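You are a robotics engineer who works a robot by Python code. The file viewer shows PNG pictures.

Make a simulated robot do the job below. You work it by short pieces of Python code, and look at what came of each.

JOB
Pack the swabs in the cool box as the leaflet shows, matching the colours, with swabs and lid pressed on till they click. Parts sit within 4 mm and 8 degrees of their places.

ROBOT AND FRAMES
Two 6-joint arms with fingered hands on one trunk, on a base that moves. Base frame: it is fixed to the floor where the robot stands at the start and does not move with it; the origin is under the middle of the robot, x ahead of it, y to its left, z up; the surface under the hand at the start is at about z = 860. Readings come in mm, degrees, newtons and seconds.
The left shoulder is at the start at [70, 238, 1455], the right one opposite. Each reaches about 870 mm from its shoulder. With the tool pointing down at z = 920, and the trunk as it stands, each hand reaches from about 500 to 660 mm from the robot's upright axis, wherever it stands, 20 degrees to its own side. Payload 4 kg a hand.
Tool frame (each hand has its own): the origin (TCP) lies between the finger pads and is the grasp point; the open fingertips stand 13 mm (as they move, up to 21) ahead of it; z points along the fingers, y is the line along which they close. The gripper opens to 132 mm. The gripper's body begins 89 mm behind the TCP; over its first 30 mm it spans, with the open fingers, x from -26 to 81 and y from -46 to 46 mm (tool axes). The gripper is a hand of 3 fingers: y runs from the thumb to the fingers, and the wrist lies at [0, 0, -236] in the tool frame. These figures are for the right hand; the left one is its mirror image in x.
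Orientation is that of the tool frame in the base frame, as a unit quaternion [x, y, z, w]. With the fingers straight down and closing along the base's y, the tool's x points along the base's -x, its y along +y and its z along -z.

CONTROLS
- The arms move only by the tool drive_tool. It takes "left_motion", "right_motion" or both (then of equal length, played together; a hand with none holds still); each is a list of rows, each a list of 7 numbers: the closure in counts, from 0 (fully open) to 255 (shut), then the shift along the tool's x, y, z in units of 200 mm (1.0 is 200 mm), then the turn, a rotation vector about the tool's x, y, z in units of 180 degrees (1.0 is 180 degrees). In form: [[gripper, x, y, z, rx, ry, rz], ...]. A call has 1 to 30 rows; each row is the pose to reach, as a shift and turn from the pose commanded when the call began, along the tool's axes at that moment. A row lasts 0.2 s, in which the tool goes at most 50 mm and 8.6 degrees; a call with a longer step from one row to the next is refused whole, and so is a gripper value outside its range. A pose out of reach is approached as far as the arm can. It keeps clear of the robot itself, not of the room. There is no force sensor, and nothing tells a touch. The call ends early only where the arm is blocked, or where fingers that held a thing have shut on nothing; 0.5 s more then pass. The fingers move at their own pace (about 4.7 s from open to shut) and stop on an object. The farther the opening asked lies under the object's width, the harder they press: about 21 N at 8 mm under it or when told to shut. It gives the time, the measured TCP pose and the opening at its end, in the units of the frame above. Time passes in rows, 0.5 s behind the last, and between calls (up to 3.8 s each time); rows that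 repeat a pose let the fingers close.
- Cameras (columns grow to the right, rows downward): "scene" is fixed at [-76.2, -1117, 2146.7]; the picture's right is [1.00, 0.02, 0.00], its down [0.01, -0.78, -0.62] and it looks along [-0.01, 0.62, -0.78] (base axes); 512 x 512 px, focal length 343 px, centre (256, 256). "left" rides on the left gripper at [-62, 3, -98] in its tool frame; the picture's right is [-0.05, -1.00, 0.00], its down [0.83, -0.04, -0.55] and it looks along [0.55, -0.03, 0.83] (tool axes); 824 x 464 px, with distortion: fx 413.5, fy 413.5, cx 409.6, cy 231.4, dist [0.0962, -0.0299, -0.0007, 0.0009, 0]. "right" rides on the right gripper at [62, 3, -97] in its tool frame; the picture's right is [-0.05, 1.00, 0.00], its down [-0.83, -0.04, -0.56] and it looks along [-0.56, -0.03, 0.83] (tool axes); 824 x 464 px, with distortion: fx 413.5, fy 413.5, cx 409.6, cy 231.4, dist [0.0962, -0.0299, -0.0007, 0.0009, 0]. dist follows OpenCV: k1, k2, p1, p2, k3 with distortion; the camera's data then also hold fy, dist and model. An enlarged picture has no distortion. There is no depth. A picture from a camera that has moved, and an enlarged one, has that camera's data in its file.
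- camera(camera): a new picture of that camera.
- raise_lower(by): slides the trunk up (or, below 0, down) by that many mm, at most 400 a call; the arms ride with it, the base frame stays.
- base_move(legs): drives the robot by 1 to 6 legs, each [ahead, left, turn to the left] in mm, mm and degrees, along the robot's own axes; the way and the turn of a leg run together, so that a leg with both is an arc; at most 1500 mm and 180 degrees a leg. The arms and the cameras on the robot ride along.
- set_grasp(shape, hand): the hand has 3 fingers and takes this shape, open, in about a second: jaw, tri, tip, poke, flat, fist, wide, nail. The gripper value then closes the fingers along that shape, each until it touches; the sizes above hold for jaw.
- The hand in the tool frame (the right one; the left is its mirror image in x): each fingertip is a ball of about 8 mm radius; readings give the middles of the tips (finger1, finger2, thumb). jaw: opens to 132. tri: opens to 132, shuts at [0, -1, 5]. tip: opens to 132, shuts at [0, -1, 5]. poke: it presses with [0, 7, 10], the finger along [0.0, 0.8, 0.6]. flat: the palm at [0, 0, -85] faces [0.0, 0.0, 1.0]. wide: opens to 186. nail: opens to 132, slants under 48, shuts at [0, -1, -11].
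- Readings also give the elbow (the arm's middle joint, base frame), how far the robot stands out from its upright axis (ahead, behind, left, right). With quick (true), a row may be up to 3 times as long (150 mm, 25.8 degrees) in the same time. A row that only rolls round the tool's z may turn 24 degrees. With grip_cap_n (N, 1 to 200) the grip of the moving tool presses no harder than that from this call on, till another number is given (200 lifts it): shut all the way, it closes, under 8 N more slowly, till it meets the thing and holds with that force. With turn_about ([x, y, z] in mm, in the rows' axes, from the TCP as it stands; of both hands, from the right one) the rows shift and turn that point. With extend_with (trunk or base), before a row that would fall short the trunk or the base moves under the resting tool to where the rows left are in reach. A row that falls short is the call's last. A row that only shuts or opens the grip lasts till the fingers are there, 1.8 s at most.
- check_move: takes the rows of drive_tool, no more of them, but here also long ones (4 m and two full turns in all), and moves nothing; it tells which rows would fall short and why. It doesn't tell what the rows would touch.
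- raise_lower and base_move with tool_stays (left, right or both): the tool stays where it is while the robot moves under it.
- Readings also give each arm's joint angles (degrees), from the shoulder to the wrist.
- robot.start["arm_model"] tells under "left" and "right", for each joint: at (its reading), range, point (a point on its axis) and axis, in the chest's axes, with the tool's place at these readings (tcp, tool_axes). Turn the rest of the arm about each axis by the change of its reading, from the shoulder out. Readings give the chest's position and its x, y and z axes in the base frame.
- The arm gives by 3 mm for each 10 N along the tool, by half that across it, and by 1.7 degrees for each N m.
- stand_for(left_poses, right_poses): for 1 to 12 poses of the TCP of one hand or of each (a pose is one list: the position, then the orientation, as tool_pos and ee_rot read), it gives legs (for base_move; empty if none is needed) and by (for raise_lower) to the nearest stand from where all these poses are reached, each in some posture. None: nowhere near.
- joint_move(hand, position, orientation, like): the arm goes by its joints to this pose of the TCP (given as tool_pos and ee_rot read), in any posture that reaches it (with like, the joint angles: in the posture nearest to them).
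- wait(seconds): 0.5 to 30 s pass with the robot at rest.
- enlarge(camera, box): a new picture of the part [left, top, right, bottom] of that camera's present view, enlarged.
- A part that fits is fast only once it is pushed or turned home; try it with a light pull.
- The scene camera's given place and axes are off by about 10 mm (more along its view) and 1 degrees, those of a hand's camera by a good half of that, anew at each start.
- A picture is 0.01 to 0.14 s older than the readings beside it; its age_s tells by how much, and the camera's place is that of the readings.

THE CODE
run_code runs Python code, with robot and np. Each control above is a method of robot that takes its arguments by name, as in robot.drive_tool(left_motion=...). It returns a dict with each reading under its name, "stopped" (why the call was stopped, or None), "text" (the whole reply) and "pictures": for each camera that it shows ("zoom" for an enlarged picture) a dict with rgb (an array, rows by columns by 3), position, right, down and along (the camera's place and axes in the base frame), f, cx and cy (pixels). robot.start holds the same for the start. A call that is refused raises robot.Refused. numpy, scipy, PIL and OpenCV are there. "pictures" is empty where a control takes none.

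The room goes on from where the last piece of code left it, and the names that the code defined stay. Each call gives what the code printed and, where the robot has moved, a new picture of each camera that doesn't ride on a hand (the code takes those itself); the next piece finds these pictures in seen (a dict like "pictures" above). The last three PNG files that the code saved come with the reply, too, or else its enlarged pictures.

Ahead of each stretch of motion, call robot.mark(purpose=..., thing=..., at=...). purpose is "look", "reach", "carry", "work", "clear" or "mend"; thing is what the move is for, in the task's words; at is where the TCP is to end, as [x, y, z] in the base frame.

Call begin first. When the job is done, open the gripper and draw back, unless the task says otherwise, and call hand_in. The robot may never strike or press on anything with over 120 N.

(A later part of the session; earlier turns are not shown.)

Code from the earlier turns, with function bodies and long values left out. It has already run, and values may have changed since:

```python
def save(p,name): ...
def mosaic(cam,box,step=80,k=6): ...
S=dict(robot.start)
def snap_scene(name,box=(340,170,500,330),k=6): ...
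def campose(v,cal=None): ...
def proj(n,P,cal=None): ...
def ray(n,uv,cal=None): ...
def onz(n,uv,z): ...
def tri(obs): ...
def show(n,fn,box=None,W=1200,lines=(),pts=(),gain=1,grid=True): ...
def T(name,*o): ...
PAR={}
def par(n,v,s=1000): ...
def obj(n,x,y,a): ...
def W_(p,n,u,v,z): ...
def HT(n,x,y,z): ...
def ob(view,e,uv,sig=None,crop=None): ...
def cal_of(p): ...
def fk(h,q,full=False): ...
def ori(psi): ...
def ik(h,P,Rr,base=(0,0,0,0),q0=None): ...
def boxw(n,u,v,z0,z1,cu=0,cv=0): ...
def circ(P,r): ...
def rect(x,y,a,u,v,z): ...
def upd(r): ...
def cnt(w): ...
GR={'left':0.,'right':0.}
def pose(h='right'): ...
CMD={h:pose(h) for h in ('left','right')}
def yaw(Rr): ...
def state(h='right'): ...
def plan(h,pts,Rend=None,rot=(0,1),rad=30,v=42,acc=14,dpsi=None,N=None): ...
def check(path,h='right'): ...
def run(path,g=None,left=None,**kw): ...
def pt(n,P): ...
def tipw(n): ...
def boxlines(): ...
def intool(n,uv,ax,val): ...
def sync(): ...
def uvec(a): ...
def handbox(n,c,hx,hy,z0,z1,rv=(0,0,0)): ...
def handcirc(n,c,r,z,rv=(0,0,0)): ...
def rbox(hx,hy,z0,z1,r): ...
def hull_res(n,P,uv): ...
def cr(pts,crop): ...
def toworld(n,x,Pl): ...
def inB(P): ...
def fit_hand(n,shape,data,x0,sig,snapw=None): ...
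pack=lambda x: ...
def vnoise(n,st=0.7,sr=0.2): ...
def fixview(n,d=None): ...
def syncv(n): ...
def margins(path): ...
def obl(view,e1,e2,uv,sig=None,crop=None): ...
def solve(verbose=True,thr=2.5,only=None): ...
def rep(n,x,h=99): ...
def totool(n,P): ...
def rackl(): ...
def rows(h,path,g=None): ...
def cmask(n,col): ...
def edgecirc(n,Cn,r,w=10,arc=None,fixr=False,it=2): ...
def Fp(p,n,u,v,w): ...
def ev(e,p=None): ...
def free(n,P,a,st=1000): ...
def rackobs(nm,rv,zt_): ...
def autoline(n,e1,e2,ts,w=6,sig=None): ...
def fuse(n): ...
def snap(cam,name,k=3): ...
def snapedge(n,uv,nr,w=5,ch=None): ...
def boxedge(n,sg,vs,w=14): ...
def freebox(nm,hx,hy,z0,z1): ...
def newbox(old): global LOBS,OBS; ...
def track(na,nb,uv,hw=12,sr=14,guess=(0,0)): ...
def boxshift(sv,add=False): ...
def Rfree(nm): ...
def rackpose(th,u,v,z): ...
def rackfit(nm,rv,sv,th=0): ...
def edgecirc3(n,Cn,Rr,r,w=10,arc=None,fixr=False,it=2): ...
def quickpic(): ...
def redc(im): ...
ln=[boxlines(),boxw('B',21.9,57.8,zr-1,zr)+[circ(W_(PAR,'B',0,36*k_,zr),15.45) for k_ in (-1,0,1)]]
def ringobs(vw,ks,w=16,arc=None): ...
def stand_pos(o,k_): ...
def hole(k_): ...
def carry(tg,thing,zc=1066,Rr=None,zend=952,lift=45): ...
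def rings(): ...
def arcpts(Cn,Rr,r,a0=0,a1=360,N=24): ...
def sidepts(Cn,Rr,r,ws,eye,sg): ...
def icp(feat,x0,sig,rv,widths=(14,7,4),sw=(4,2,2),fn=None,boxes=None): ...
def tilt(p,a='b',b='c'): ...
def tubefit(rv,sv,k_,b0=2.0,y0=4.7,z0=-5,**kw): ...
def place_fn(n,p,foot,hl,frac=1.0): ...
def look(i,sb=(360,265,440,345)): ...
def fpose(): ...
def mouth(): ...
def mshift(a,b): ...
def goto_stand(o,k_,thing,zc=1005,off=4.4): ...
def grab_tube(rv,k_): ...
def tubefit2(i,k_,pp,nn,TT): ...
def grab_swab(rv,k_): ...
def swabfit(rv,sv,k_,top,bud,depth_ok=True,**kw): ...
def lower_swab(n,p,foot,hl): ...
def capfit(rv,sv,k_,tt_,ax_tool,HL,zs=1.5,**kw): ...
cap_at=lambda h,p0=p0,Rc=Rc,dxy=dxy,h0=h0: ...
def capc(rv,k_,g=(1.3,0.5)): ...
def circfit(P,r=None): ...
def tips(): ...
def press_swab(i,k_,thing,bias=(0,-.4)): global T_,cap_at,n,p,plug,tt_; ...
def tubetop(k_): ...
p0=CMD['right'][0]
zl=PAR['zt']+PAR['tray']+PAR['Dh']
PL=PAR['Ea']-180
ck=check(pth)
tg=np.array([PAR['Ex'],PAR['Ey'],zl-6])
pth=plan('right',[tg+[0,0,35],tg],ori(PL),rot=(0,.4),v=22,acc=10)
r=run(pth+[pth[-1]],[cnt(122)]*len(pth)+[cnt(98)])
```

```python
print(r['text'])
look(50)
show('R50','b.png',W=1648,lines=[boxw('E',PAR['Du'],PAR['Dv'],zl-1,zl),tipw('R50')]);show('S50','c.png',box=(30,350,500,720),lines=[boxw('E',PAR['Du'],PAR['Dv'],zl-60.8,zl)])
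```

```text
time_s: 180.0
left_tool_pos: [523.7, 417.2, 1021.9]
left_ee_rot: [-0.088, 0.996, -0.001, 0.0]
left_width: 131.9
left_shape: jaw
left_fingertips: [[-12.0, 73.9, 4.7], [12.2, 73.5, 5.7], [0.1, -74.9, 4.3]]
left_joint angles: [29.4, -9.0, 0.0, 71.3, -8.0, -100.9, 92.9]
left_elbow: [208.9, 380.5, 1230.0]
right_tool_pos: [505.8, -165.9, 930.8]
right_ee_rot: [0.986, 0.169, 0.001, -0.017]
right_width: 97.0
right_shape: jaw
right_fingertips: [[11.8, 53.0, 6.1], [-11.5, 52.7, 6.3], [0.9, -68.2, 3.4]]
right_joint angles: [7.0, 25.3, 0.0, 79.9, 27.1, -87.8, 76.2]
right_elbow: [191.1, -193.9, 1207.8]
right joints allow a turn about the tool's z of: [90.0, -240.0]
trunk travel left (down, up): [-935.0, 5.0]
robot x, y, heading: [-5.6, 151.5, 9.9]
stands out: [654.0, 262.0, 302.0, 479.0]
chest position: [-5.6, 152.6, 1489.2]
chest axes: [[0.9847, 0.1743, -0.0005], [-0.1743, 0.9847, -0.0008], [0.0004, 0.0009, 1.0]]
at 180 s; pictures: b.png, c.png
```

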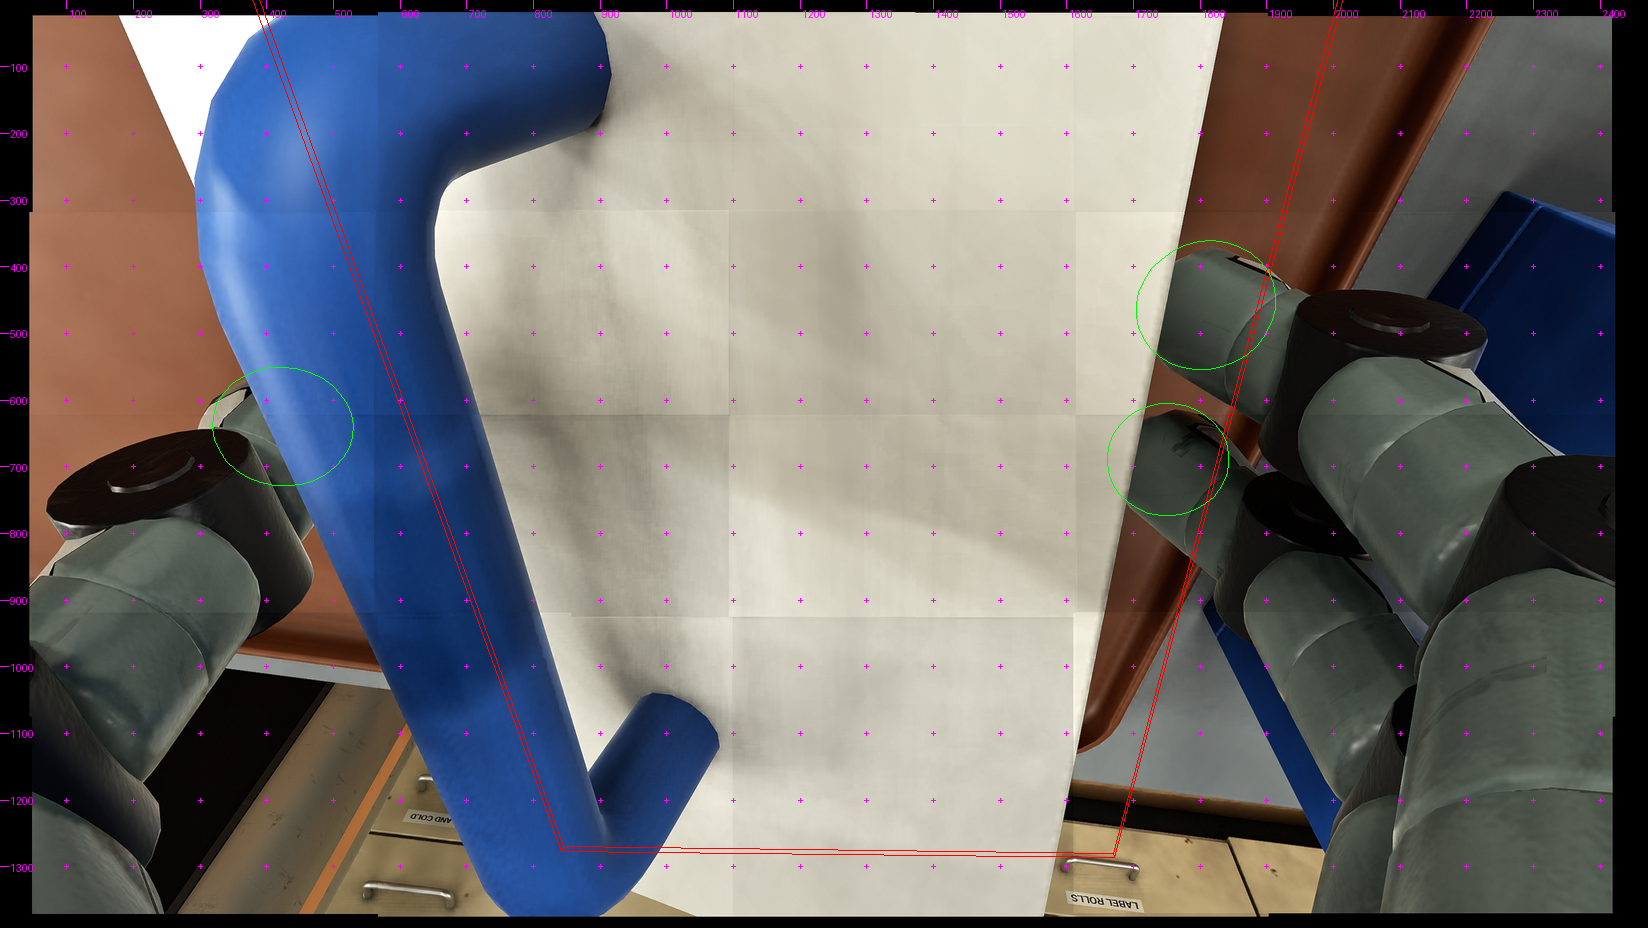

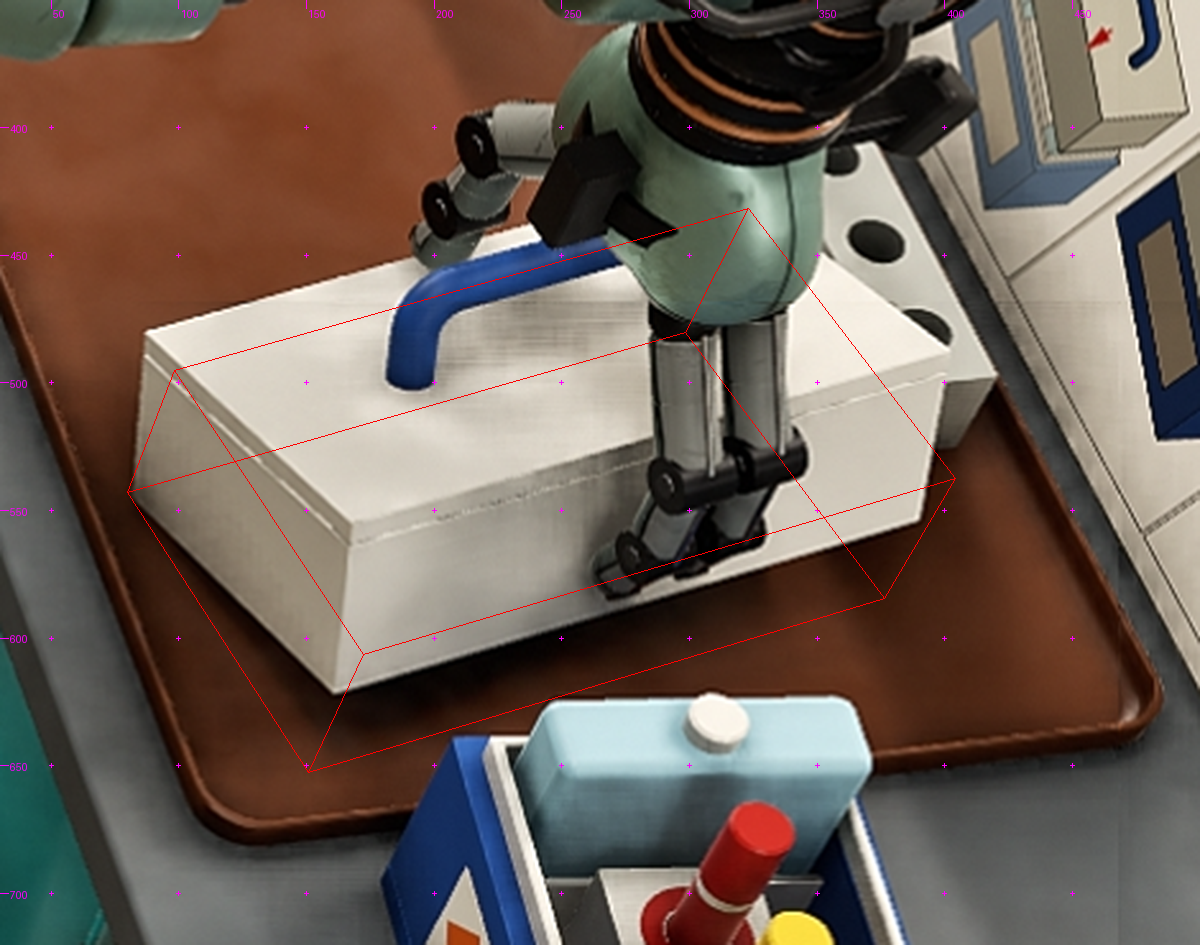

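```python
p0,Rc=CMD['right']
robot.mark(purpose='mend',thing='lid',at=[float(p0[0]),float(p0[1]),941])
zs=[926,931,936,940,941,941,941,941,941]; ws=[98,98,98,101,105,110,116,123,132]
r=run([(np.array([p0[0],p0[1],z]),Rc) for z in zs],[cnt(w) for w in ws])
look(51); boxshift('S51')
show('R51','b.png',W=1648,lines=[boxw('E',PAR['Du'],PAR['Dv'],zl-1,zl),tipw('R51')]);show('S51','c.png',box=(30,350,500,720),lines=[boxw('E',PAR['Du'],PAR['Dv'],zl-60.8,zl)])
```

```text
right t 183.3 pos [ 505.6 -168.9  942.8] ypr [-160.89, 0.25, -0.07] w 131.9 | cmd [ 505.5 -168.7  941. ] [-160.76, 0.0, 0.0] meas-cmd [ 0.1 -0.2  1.8] tips [[12.0, 75.2, 5.6], [-11.6, 73.8, 5.0], [-0.5, -75.2, 3.8]] q [6.1, 25.7, 0.0, 83.7, 25.5, -90.1, 78.2] chest [-2.5, 151.1, 1489.5]
S51 box [502.78, -385.87, 1.54] change [0.04, 0.1, 0.02] 10 rms 0.07
at 183 s; pictures: scene, b.png, c.png
```

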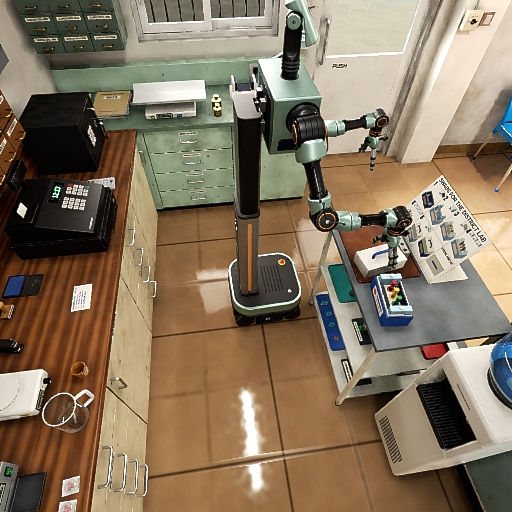

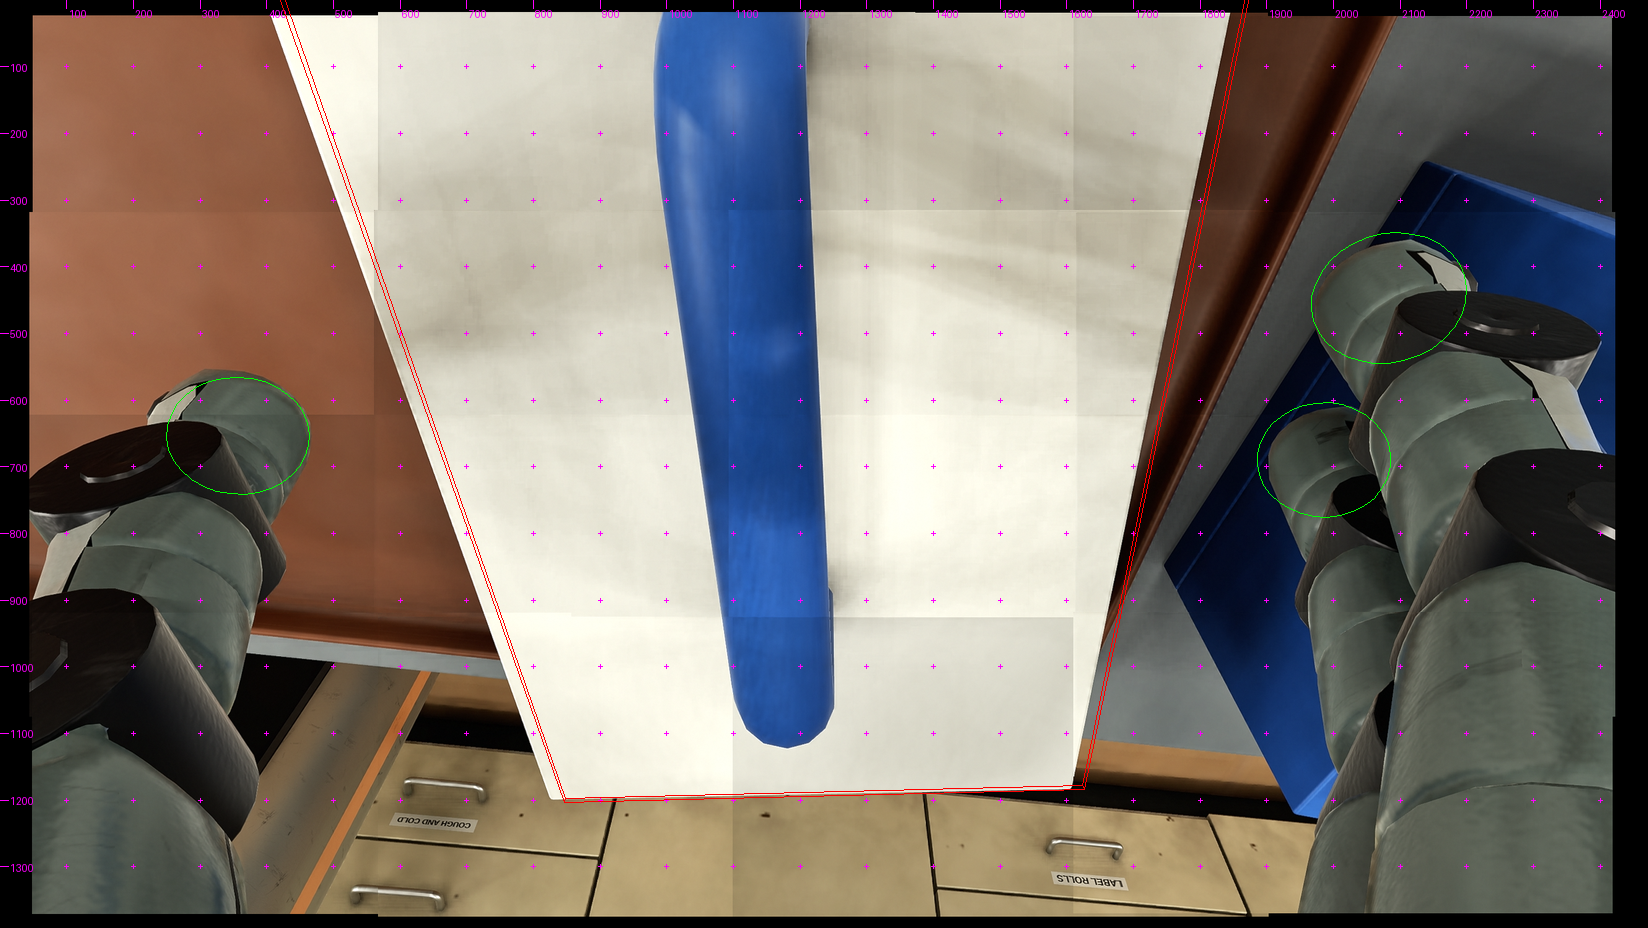

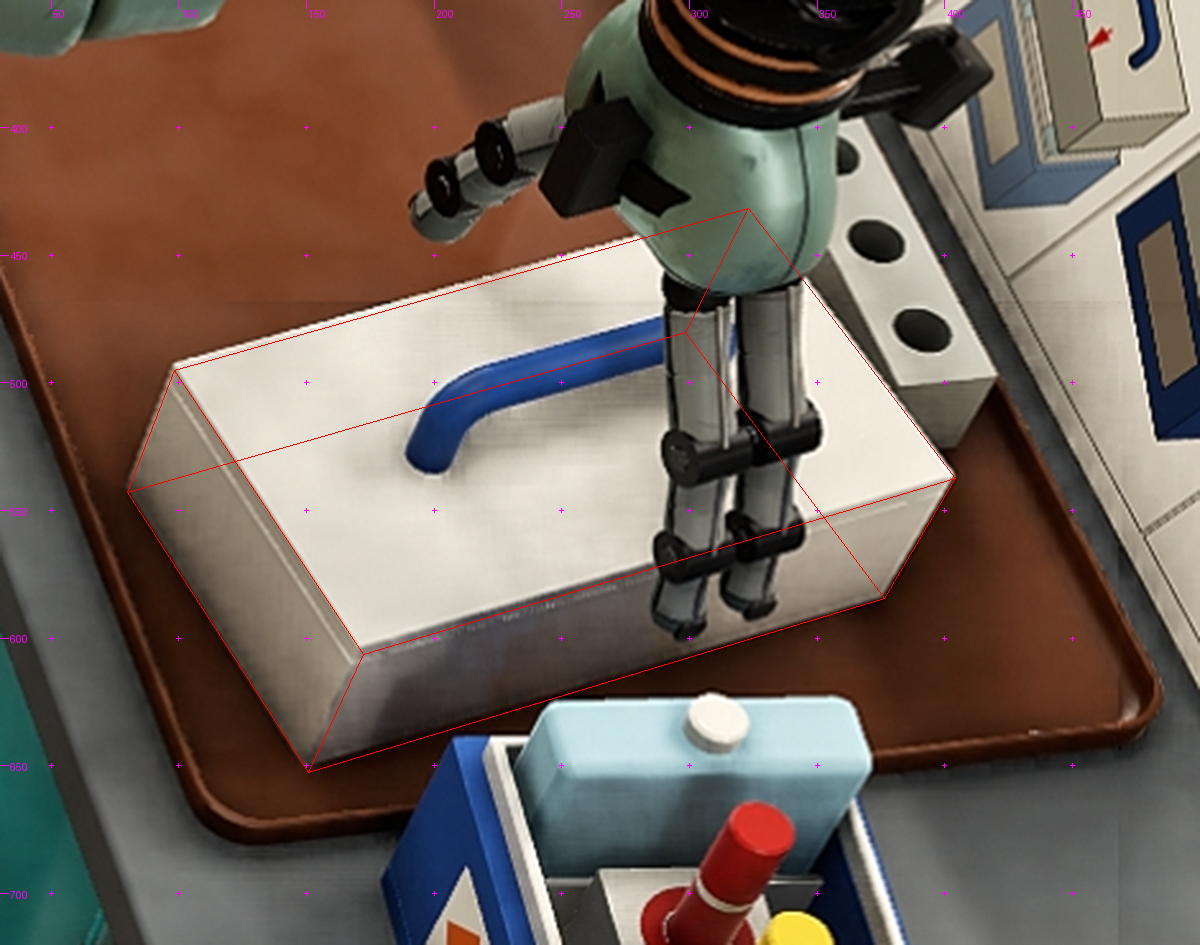

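```python
syncv('R51')
a=[onz('R51',np.array(uv)*1.5,zl) for uv in [(270,18),(549,798),(1230,16),(1073,783)]]
m1,m2=(a[0]+a[2])/2,(a[1]+a[3])/2; d1,d2=a[0]-a[1],a[2]-a[3]; ang=np.degrees(np.arctan2(*(d1/np.linalg.norm(d1)+d2/np.linalg.norm(d2))[[1,0]])); cen=m2+99.6*uvec(ang); print(ang,cen,np.linalg.norm(a[1]-a[3]))
tg=np.array([cen[0],cen[1],zl-11]); PL=ang-180
robot.mark(purpose='reach',thing='lid',at=[float(x) for x in tg])
r=run(plan('right',[tg],ori(PL),v=14,acc=8))
assert abs(pose()[0][2]-tg[2])<2.5
r=run([CMD['right']],cnt(98))
look(52)
show('R52','b.png',W=1648,lines=[boxw('E',PAR['Du'],PAR['Dv'],zl-1,zl),tipw('R52')]);show('S52','c.png',box=(30,350,500,720),lines=[boxw('E',PAR['Du'],PAR['Dv'],zl-60.8,zl)])
```

```text
18.843848338015423 [ 506.8 -165.9  927.5] 110.05812133307589
right t 184.6 pos [ 506.9 -167.5  916.2] ypr [-160.89, 0.23, 0.04] w 131.9 | cmd [ 506.8 -165.9  916.5] [-161.16, 0.0, 0.0] meas-cmd [ 0.1 -1.6 -0.3] tips [[12.0, 75.2, 5.6], [-11.6, 73.8, 5.0], [-0.5, -75.2, 3.8]] q [6.9, 23.5, 0.0, 78.6, 23.3, -86.1, 76.4] chest [-2.5, 151.1, 1489.5]
right t 185.9 pos [ 507.6 -166.5  915. ] ypr [-160.89, 0.25, -0.07] w 105.9 | cmd [ 506.8 -165.9  916.5] [-161.16, 0.0, 0.0] meas-cmd [ 0.8 -0.6 -1.5] tips [[12.5, 58.4, 6.2], [-11.9, 59.4, 6.2], [-0.1, -61.6, 4.9]] q [7.0, 23.5, 0.0, 78.4, 23.5, -86.1, 76.3] chest [-2.5, 151.2, 1489.5]
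at 186 s; pictures: scene, b.png, c.png
```

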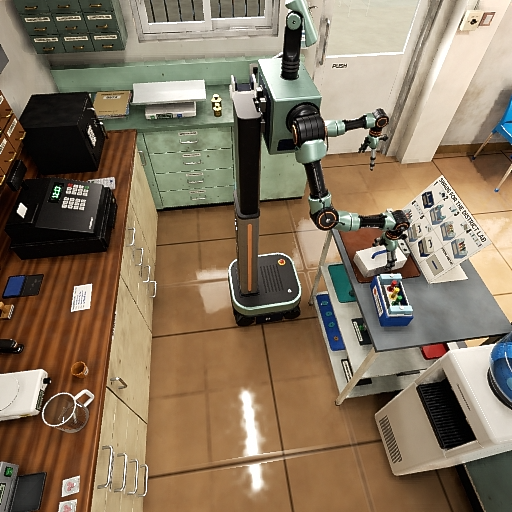

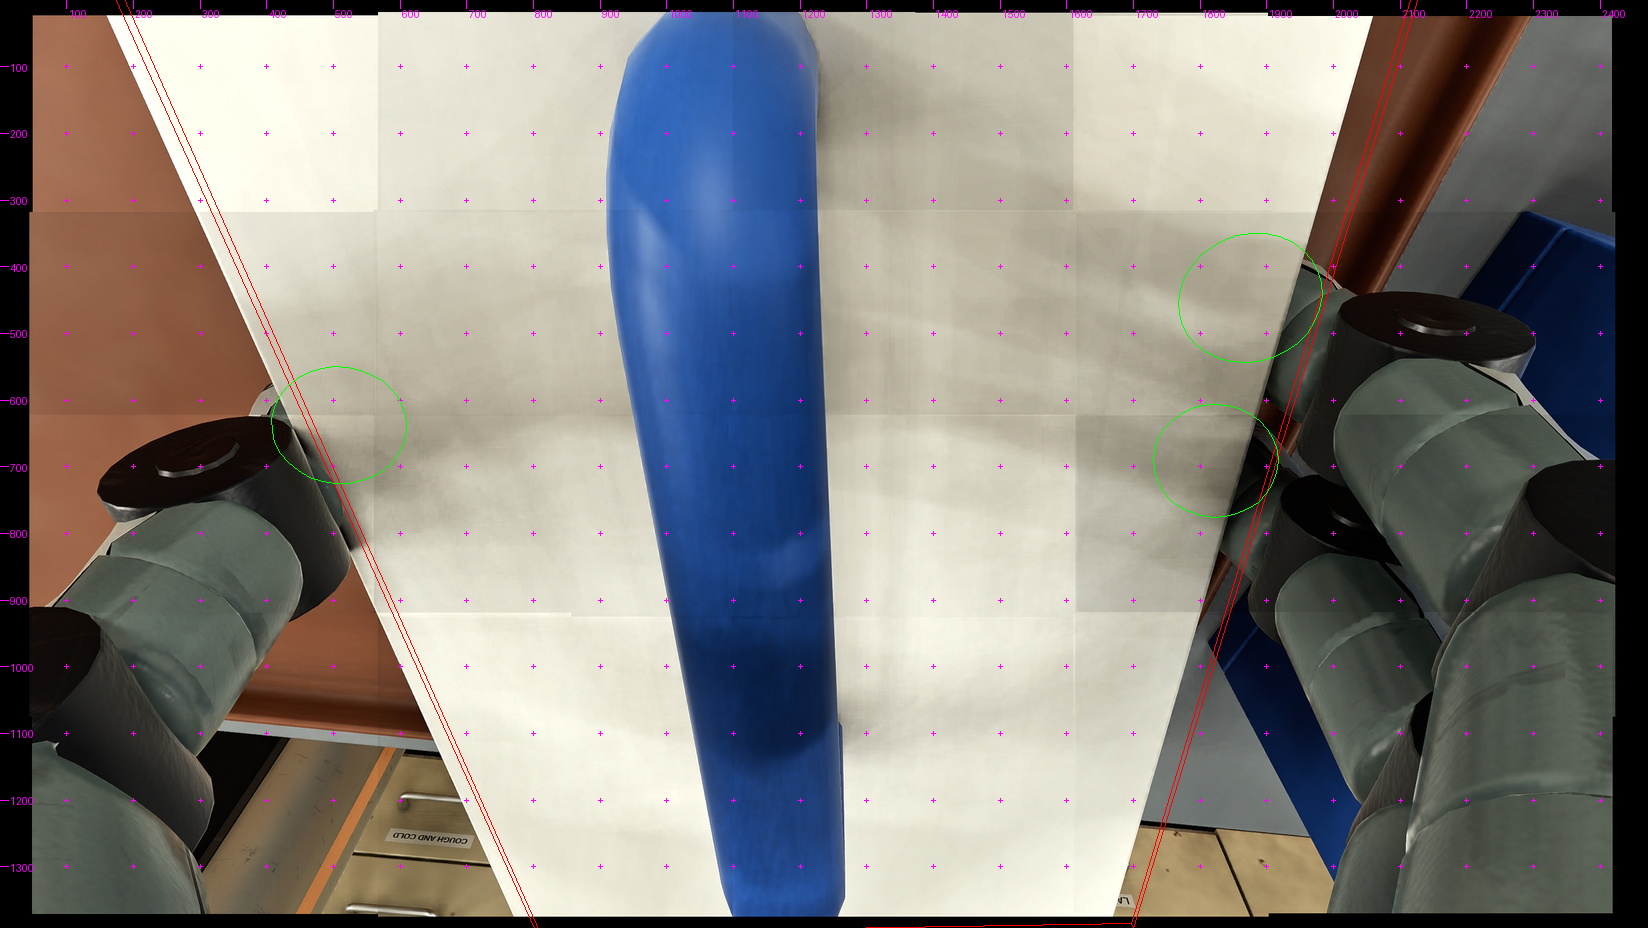

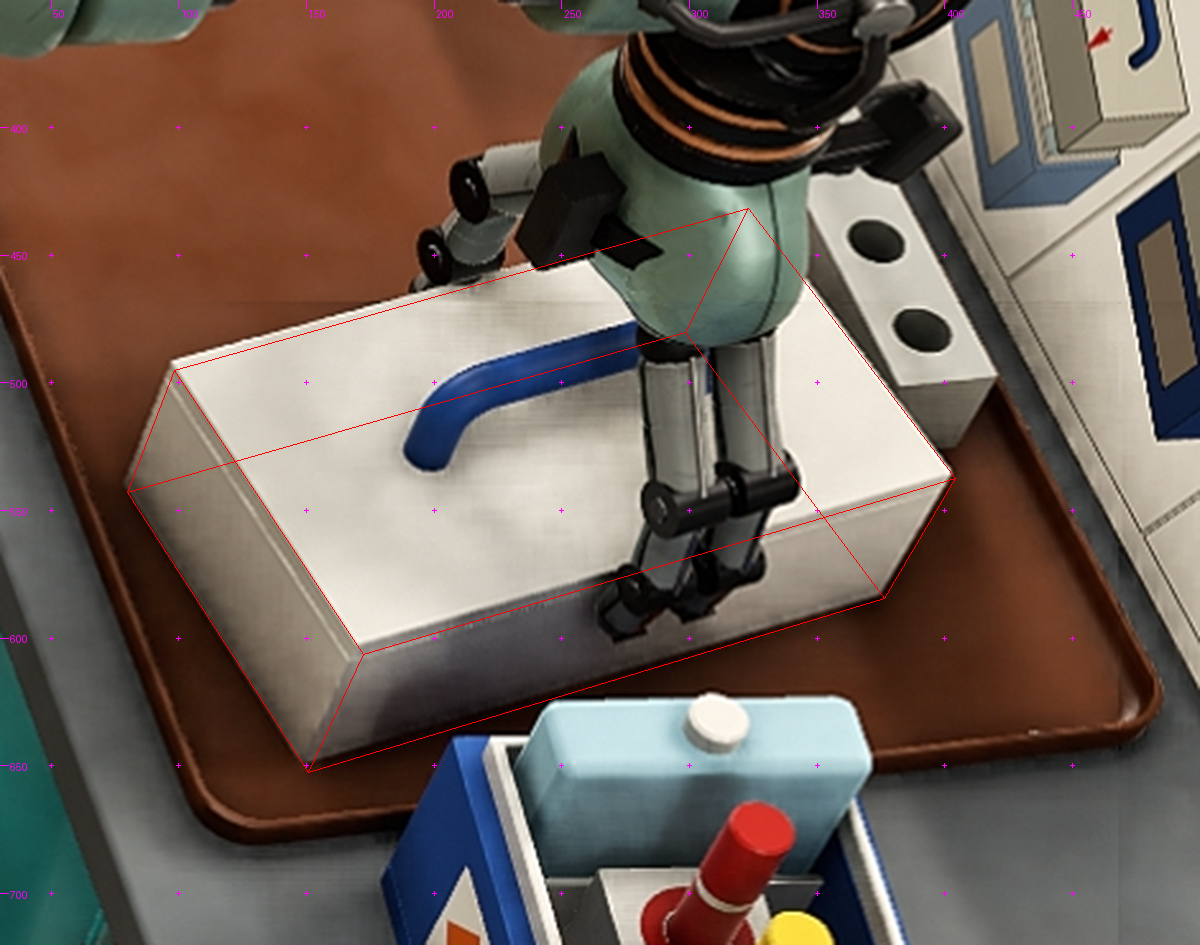

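```python
import inspect
print(CMD['right'][0], yaw(CMD['right'][1]), GR)
print({k:S[k] for k in S if k not in('text','pictures')})
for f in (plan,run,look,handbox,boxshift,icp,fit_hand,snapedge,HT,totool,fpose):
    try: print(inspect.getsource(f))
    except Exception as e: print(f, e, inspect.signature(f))
print({k:(round(v,2) if isinstance(v,float) else v) for k,v in PAR.items()})
```

```text
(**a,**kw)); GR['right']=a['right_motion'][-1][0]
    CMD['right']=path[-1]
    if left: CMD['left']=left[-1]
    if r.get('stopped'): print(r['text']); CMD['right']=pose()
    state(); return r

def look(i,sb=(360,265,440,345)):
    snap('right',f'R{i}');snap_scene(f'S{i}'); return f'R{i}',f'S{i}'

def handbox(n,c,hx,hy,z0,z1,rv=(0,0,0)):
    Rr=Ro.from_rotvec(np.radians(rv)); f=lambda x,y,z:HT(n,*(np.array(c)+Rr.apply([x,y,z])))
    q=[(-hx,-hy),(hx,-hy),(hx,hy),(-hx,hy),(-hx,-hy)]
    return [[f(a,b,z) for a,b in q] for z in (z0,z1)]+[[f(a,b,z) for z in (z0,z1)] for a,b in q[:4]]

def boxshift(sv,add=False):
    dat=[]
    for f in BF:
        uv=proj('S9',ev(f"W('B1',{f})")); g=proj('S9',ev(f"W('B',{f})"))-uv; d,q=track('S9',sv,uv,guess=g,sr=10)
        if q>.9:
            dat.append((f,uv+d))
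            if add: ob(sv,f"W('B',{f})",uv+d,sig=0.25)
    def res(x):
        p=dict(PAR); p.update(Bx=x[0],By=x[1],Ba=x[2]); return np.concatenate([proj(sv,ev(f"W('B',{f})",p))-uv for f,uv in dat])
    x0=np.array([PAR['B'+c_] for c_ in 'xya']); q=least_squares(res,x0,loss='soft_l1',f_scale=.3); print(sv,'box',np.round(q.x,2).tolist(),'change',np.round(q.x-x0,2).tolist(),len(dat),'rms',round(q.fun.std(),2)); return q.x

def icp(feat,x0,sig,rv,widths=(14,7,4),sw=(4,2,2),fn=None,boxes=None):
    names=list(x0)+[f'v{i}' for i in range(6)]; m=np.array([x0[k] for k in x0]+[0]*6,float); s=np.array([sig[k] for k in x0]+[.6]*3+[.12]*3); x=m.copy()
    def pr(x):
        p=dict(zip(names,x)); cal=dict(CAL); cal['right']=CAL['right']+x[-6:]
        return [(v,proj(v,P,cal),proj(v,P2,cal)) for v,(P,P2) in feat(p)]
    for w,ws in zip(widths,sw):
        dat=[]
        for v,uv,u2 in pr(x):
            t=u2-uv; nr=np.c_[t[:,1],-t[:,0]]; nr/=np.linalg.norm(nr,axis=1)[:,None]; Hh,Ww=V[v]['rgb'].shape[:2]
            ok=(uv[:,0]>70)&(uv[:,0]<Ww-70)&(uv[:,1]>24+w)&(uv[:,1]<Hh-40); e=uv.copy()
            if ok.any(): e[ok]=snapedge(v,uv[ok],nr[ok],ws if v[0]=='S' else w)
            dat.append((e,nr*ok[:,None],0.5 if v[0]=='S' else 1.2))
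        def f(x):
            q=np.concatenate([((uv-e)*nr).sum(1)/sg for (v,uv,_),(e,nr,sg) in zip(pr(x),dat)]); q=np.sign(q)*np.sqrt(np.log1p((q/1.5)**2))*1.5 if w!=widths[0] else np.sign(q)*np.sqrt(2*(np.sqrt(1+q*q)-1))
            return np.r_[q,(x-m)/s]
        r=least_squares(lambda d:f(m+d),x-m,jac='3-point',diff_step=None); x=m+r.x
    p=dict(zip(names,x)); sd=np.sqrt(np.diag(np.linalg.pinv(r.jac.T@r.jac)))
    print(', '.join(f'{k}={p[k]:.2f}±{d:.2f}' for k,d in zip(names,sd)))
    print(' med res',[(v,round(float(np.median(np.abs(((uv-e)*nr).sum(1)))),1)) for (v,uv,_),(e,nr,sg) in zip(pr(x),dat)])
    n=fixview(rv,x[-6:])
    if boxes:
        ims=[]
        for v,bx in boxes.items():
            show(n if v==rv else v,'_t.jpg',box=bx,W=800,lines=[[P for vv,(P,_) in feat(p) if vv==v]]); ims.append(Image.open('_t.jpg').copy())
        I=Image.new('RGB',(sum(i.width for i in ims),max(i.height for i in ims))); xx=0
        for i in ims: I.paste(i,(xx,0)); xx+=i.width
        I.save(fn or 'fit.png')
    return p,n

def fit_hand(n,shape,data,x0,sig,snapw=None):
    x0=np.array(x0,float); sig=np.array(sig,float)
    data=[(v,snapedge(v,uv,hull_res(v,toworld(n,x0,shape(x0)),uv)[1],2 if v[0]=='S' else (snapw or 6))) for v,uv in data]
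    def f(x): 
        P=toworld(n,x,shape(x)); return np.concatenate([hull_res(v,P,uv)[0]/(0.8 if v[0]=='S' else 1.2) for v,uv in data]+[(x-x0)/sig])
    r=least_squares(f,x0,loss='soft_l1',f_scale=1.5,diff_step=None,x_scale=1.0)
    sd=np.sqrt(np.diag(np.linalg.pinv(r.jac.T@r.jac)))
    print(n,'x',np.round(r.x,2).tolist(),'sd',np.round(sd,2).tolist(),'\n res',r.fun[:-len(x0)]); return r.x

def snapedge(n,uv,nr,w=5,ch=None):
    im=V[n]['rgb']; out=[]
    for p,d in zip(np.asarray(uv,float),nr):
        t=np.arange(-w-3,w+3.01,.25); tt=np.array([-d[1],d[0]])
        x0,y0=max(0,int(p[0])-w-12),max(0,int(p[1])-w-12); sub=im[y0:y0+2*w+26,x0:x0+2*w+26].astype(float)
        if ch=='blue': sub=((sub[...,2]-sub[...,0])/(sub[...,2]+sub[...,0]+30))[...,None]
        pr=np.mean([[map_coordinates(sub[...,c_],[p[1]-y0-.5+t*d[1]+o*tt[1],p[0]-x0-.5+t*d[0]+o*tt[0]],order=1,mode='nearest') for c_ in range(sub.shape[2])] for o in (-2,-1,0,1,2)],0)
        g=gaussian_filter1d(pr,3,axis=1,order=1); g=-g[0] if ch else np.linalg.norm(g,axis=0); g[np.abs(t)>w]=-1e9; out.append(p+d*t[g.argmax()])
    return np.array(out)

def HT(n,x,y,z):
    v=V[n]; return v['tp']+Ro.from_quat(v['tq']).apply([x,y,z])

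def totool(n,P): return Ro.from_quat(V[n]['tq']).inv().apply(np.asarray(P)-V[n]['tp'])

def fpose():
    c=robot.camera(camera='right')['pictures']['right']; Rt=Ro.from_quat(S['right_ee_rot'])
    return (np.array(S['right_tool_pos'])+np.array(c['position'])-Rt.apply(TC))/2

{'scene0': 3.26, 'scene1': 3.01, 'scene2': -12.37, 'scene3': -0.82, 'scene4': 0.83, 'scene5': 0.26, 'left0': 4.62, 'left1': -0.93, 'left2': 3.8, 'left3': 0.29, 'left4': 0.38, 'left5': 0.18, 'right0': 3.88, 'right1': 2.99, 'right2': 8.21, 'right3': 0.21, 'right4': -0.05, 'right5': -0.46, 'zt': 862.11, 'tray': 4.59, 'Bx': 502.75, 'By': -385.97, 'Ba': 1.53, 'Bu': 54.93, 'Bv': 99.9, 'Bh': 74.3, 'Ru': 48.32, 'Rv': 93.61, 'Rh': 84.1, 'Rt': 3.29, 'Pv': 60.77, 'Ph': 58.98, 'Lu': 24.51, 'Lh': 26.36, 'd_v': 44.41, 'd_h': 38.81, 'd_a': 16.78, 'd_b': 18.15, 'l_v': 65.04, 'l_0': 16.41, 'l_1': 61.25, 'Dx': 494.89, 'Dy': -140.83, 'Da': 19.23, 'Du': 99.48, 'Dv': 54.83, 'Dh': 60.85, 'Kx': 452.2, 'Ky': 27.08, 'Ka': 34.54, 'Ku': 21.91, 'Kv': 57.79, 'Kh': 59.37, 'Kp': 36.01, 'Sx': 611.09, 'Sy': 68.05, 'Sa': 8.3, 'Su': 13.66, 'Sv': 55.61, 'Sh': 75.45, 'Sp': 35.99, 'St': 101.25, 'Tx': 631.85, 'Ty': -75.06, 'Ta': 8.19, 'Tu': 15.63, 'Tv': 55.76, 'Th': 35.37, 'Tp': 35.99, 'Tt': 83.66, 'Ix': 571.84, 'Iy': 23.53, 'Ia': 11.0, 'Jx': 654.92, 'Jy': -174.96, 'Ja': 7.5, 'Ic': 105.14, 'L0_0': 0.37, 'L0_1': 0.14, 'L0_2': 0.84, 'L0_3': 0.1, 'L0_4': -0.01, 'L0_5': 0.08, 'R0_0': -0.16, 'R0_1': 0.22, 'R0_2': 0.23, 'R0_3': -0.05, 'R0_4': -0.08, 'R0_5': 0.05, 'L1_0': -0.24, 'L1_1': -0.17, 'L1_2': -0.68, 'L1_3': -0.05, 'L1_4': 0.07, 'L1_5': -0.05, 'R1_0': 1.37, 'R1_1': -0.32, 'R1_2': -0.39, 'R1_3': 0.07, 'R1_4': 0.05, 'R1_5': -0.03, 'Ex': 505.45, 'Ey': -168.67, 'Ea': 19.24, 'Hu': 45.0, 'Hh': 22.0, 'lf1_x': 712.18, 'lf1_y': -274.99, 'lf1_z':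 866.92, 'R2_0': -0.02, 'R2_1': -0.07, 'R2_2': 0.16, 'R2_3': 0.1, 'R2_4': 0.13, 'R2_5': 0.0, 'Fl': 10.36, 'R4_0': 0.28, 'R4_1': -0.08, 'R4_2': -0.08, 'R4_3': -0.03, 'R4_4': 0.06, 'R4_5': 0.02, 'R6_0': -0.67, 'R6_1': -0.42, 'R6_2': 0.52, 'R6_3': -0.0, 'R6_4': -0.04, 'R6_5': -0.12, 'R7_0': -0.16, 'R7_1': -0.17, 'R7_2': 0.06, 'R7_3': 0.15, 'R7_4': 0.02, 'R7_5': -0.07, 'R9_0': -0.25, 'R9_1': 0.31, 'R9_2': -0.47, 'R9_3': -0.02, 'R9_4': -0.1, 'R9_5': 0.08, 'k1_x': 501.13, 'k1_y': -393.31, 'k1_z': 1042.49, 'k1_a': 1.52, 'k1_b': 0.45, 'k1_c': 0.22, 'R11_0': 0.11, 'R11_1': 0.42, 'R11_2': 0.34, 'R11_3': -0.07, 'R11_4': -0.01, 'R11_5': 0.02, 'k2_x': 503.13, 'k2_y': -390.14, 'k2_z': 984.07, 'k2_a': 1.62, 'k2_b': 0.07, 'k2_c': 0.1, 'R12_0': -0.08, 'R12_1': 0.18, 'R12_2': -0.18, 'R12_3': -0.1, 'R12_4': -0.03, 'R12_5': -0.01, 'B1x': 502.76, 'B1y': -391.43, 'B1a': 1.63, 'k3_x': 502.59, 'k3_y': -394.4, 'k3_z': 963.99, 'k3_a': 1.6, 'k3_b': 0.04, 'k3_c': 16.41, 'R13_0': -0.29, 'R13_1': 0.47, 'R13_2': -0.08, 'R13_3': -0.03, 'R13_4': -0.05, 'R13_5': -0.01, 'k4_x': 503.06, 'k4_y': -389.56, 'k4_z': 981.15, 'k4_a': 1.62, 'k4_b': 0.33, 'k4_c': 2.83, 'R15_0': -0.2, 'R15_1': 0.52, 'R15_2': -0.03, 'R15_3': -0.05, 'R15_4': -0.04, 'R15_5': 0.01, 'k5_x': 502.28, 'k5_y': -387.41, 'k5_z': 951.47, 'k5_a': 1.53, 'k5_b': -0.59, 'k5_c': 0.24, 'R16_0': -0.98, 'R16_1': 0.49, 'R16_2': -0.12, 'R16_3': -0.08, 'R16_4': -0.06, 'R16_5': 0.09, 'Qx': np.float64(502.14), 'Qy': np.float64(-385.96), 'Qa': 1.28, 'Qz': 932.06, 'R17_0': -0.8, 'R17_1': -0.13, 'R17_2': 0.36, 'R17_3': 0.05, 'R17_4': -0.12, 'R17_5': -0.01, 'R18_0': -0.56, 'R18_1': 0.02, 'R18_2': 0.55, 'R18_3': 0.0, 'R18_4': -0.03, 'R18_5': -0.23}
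at 186 s; pictures: none, as the robot has not moved
```

```python
print(CMD['right'][0], yaw(CMD['right'][1]), GR)
show('R52','a.png',W=1100); show('S52','b.png',W=960)
```

```text
[ 506.8 -165.9  916.5] [-161.2    0.     0. ] {'left': 0.0, 'right': 65.68181818181819}
at 186 s; pictures: a.png, b.png
```

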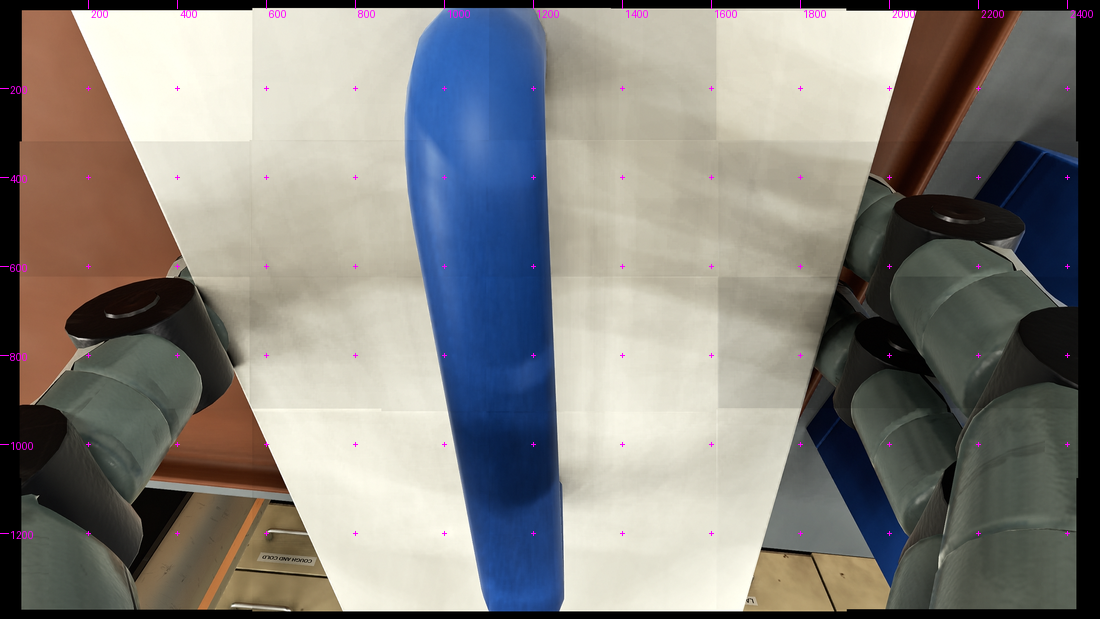

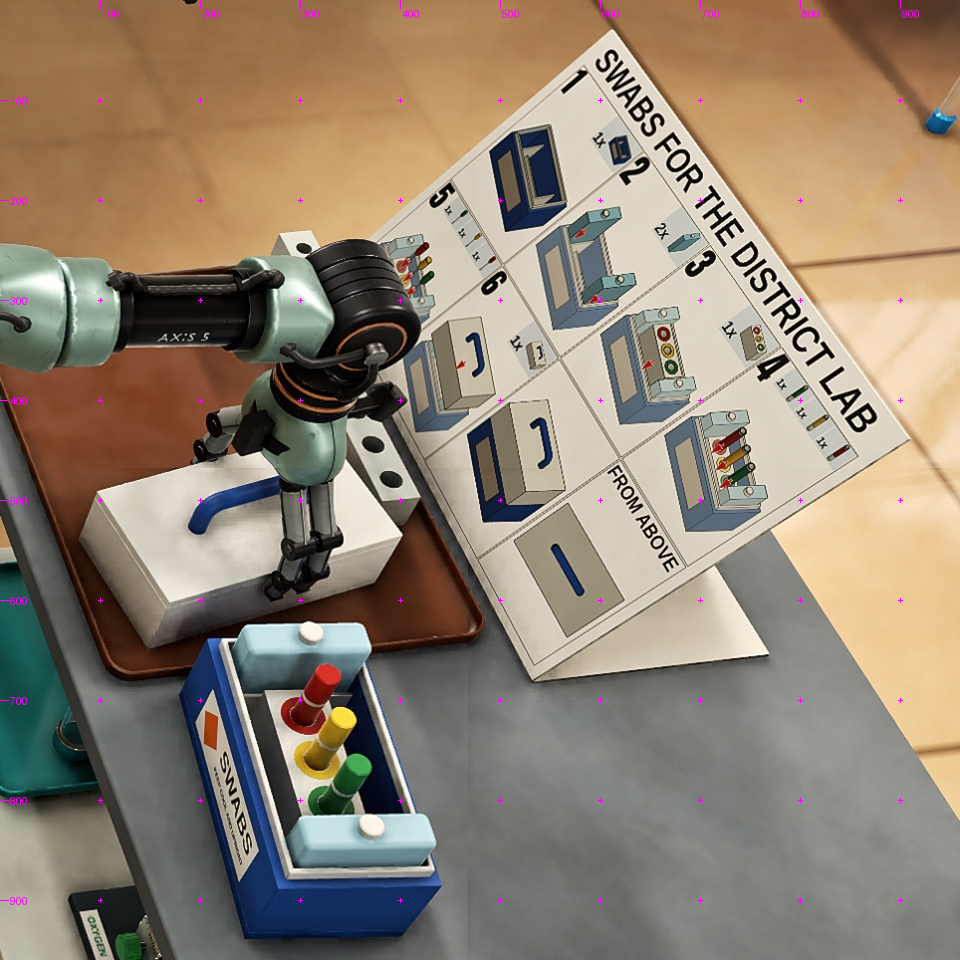

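```python
hb=handbox('R52',(0,-1,0),99.7,54.9,-12,48.8)
show('S52','b.png',box=(50,380,450,680),W=1200,lines=[hb])
show('R52','a.png',W=1100,lines=[[np.linspace(HT('R52',-99,s*54.9-1,-12),HT('R52',70,s*54.9-1,-12),10) for s in(-1,1)]])
x0,y0,_=CMD['right'][0]
tg=W_(PAR,'B',1,0,1042)
path=plan('right',[[x0,y0,1054],[tg[0],tg[1],1052],tg],ori(PAR['Ba']-90),rot=(.22,.96),rad=[(35,40),(20,7)],acc=10,v=38)
check(path)
for p,R in path: print(np.round(p,1),np.round(yaw(R),1))
print(ori(PAR['Ba']-90).apply([[1,0,0],[0,1,0]]))
```

```text
16 rows: every row is in reach
right fingertips at the last pose, as now bent (base frame): [[563.0, -373.0, 1036.0], [564.0, -397.0, 1036.0], [442.0, -388.0, 1037.0]]
[ 506.8 -165.9  921.4] [-161.2    0.     0. ]
[ 506.8 -165.9  935.9] [-161.2    0.     0. ]
[ 506.8 -165.9  960.2] [-161.2    0.     0. ]
[ 506.8 -165.9  994. ] [-161.1    0.     0. ]
[ 506.8 -166.3 1026. ] [-154.4    0.     0. ]
[ 506.6 -180.7 1048.5] [-146.9    0.     0. ]
[ 506.3 -205.2 1053.6] [-139.2    0.     0. ]
[ 505.9 -229.1 1053.4] [-131.4    0.     0. ]
[ 505.6 -252.4 1053.2] [-123.6    0.     0. ]
[ 505.3 -275.9 1053. ] [-115.7    0.     0. ]
[ 505.  -300.1 1052.8] [-107.9    0.     0. ]
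[ 504.6 -326.  1052.5] [-100.3    0.     0. ]
[ 504.2 -352.1 1052.3] [-93.7   0.    0. ]
[ 503.9 -373.  1051.9] [-89.3   0.    0. ]
[ 503.8 -385.6 1046.8] [-88.5   0.    0. ]
[ 503.7 -385.9 1042. ] [-88.5   0.    0. ]
[[-0.  1.  0.]
 [ 1.  0.  0.]]
at 186 s; pictures: scene, b.png, a.png
```

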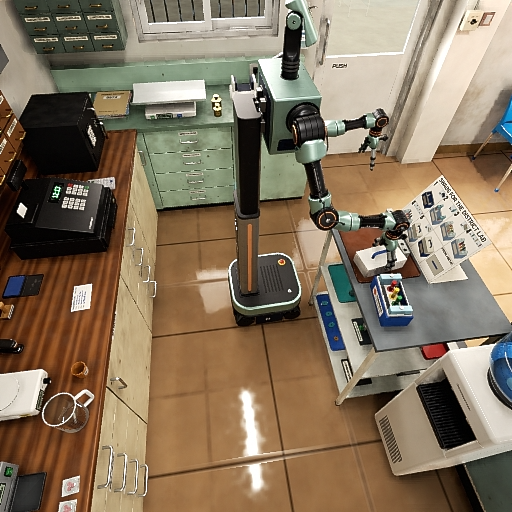

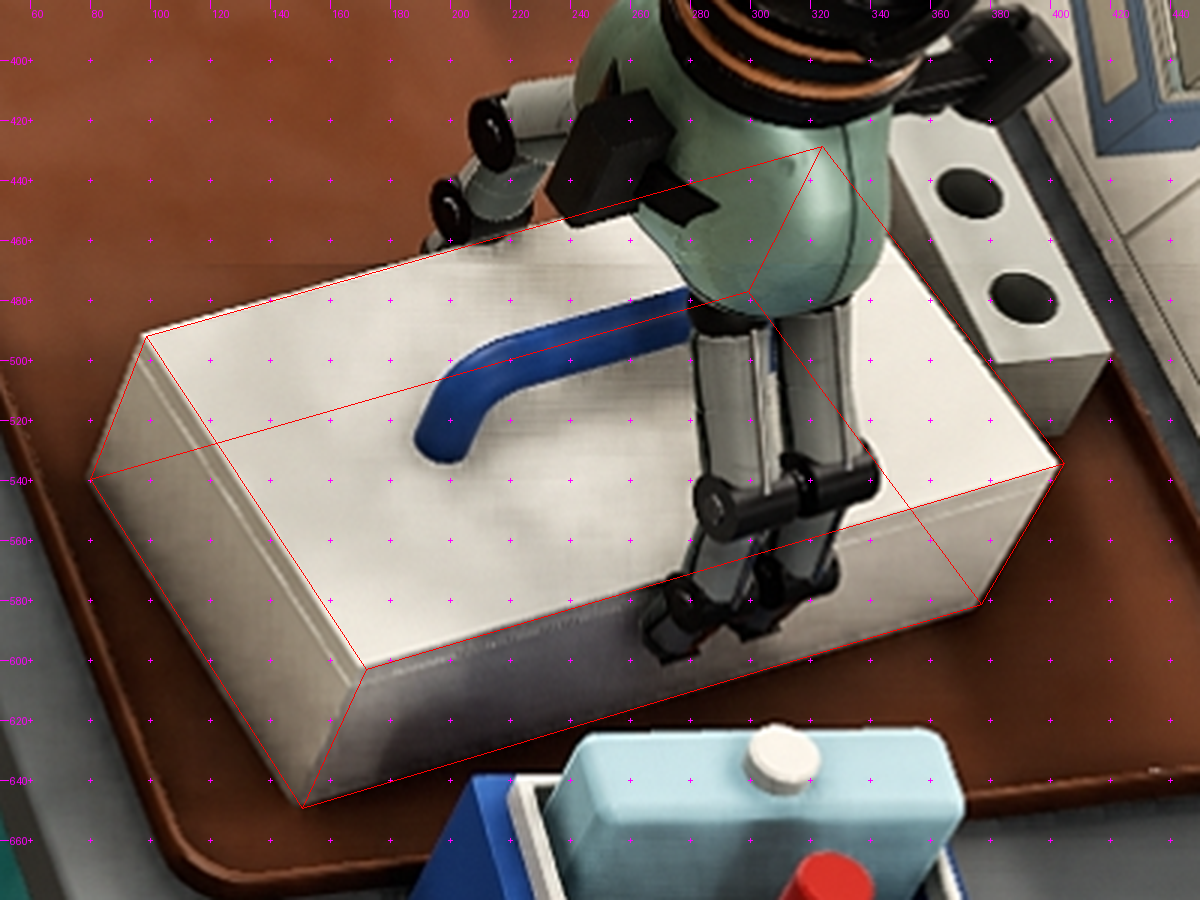

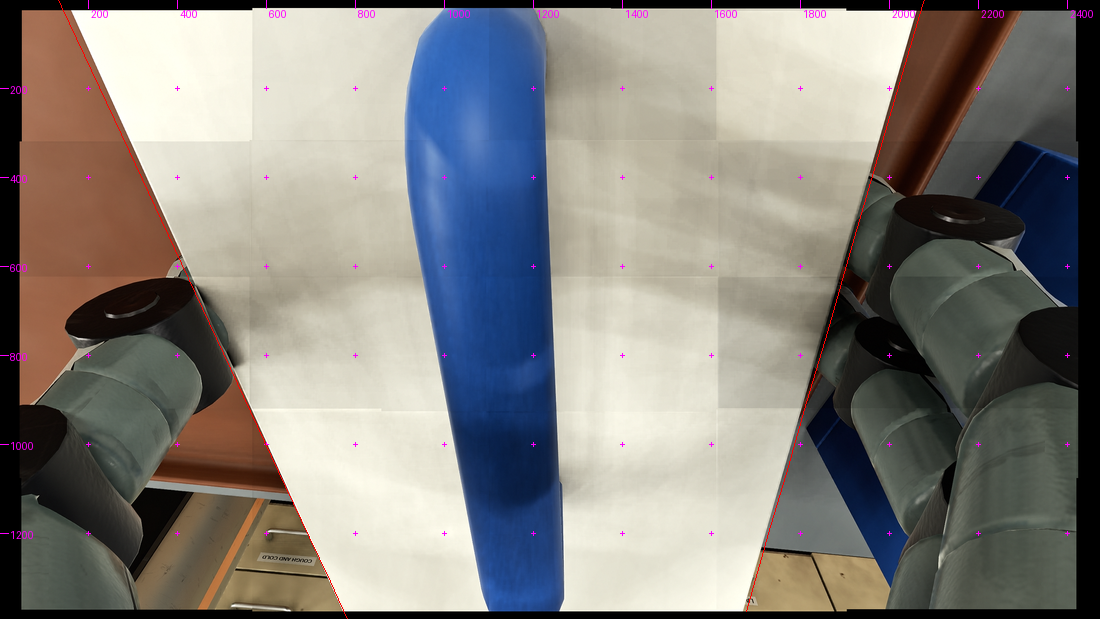

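```python
robot.mark(purpose="carry",thing="lid",at=[float(v) for v in W_(PAR,'B',1,0,985)])
tg=W_(PAR,'B',1,0,1046)
path=plan('right',[[x0,y0,1060],[tg[0],tg[1],1058],tg],ori(PAR['Ba']-90),rot=(.22,.96),rad=[(35,40),(20,8)],acc=9,v=38)
r=check(path)
if 'every row' in r['text']:
    run(path); look(53)
    hb=handbox('R53',(0,-1,0),99.7,54.9,-12,48.8)
    show('S53','b.png',box=(150,480,600,960),W=1000,lines=[hb,boxlines()[:6]])
    show('R53','a.png',W=1100,lines=[[np.linspace(HT('R53',-99,s*54.9-1,-12),HT('R53',70,s*54.9-1,-12),10) for s in(-1,1)]])
```

```text
17 rows: every row is in reach
right fingertips at the last pose, as now bent (base frame): [[563.0, -373.0, 1040.0], [564.0, -397.0, 1040.0], [442.0, -388.0, 1041.0]]
right t 189.8 pos [ 505.  -385.9 1045.5] ypr [-88.7, -0.08, -0.24] w 104.2 | cmd [ 503.7 -385.9 1046. ] [-88.47, 0.0, 0.0] meas-cmd [ 1.3  0.  -0.5] tips [[12.5, 58.4, 6.2], [-11.9, 59.4, 6.2], [0.1, -63.2, 5.3]] q [3.8, 59.1, 0.0, 72.9, 59.2, -85.2, -6.0] chest [-1.2, 151.2, 1490.1]
at 190 s; pictures: scene, b.png, a.png
```

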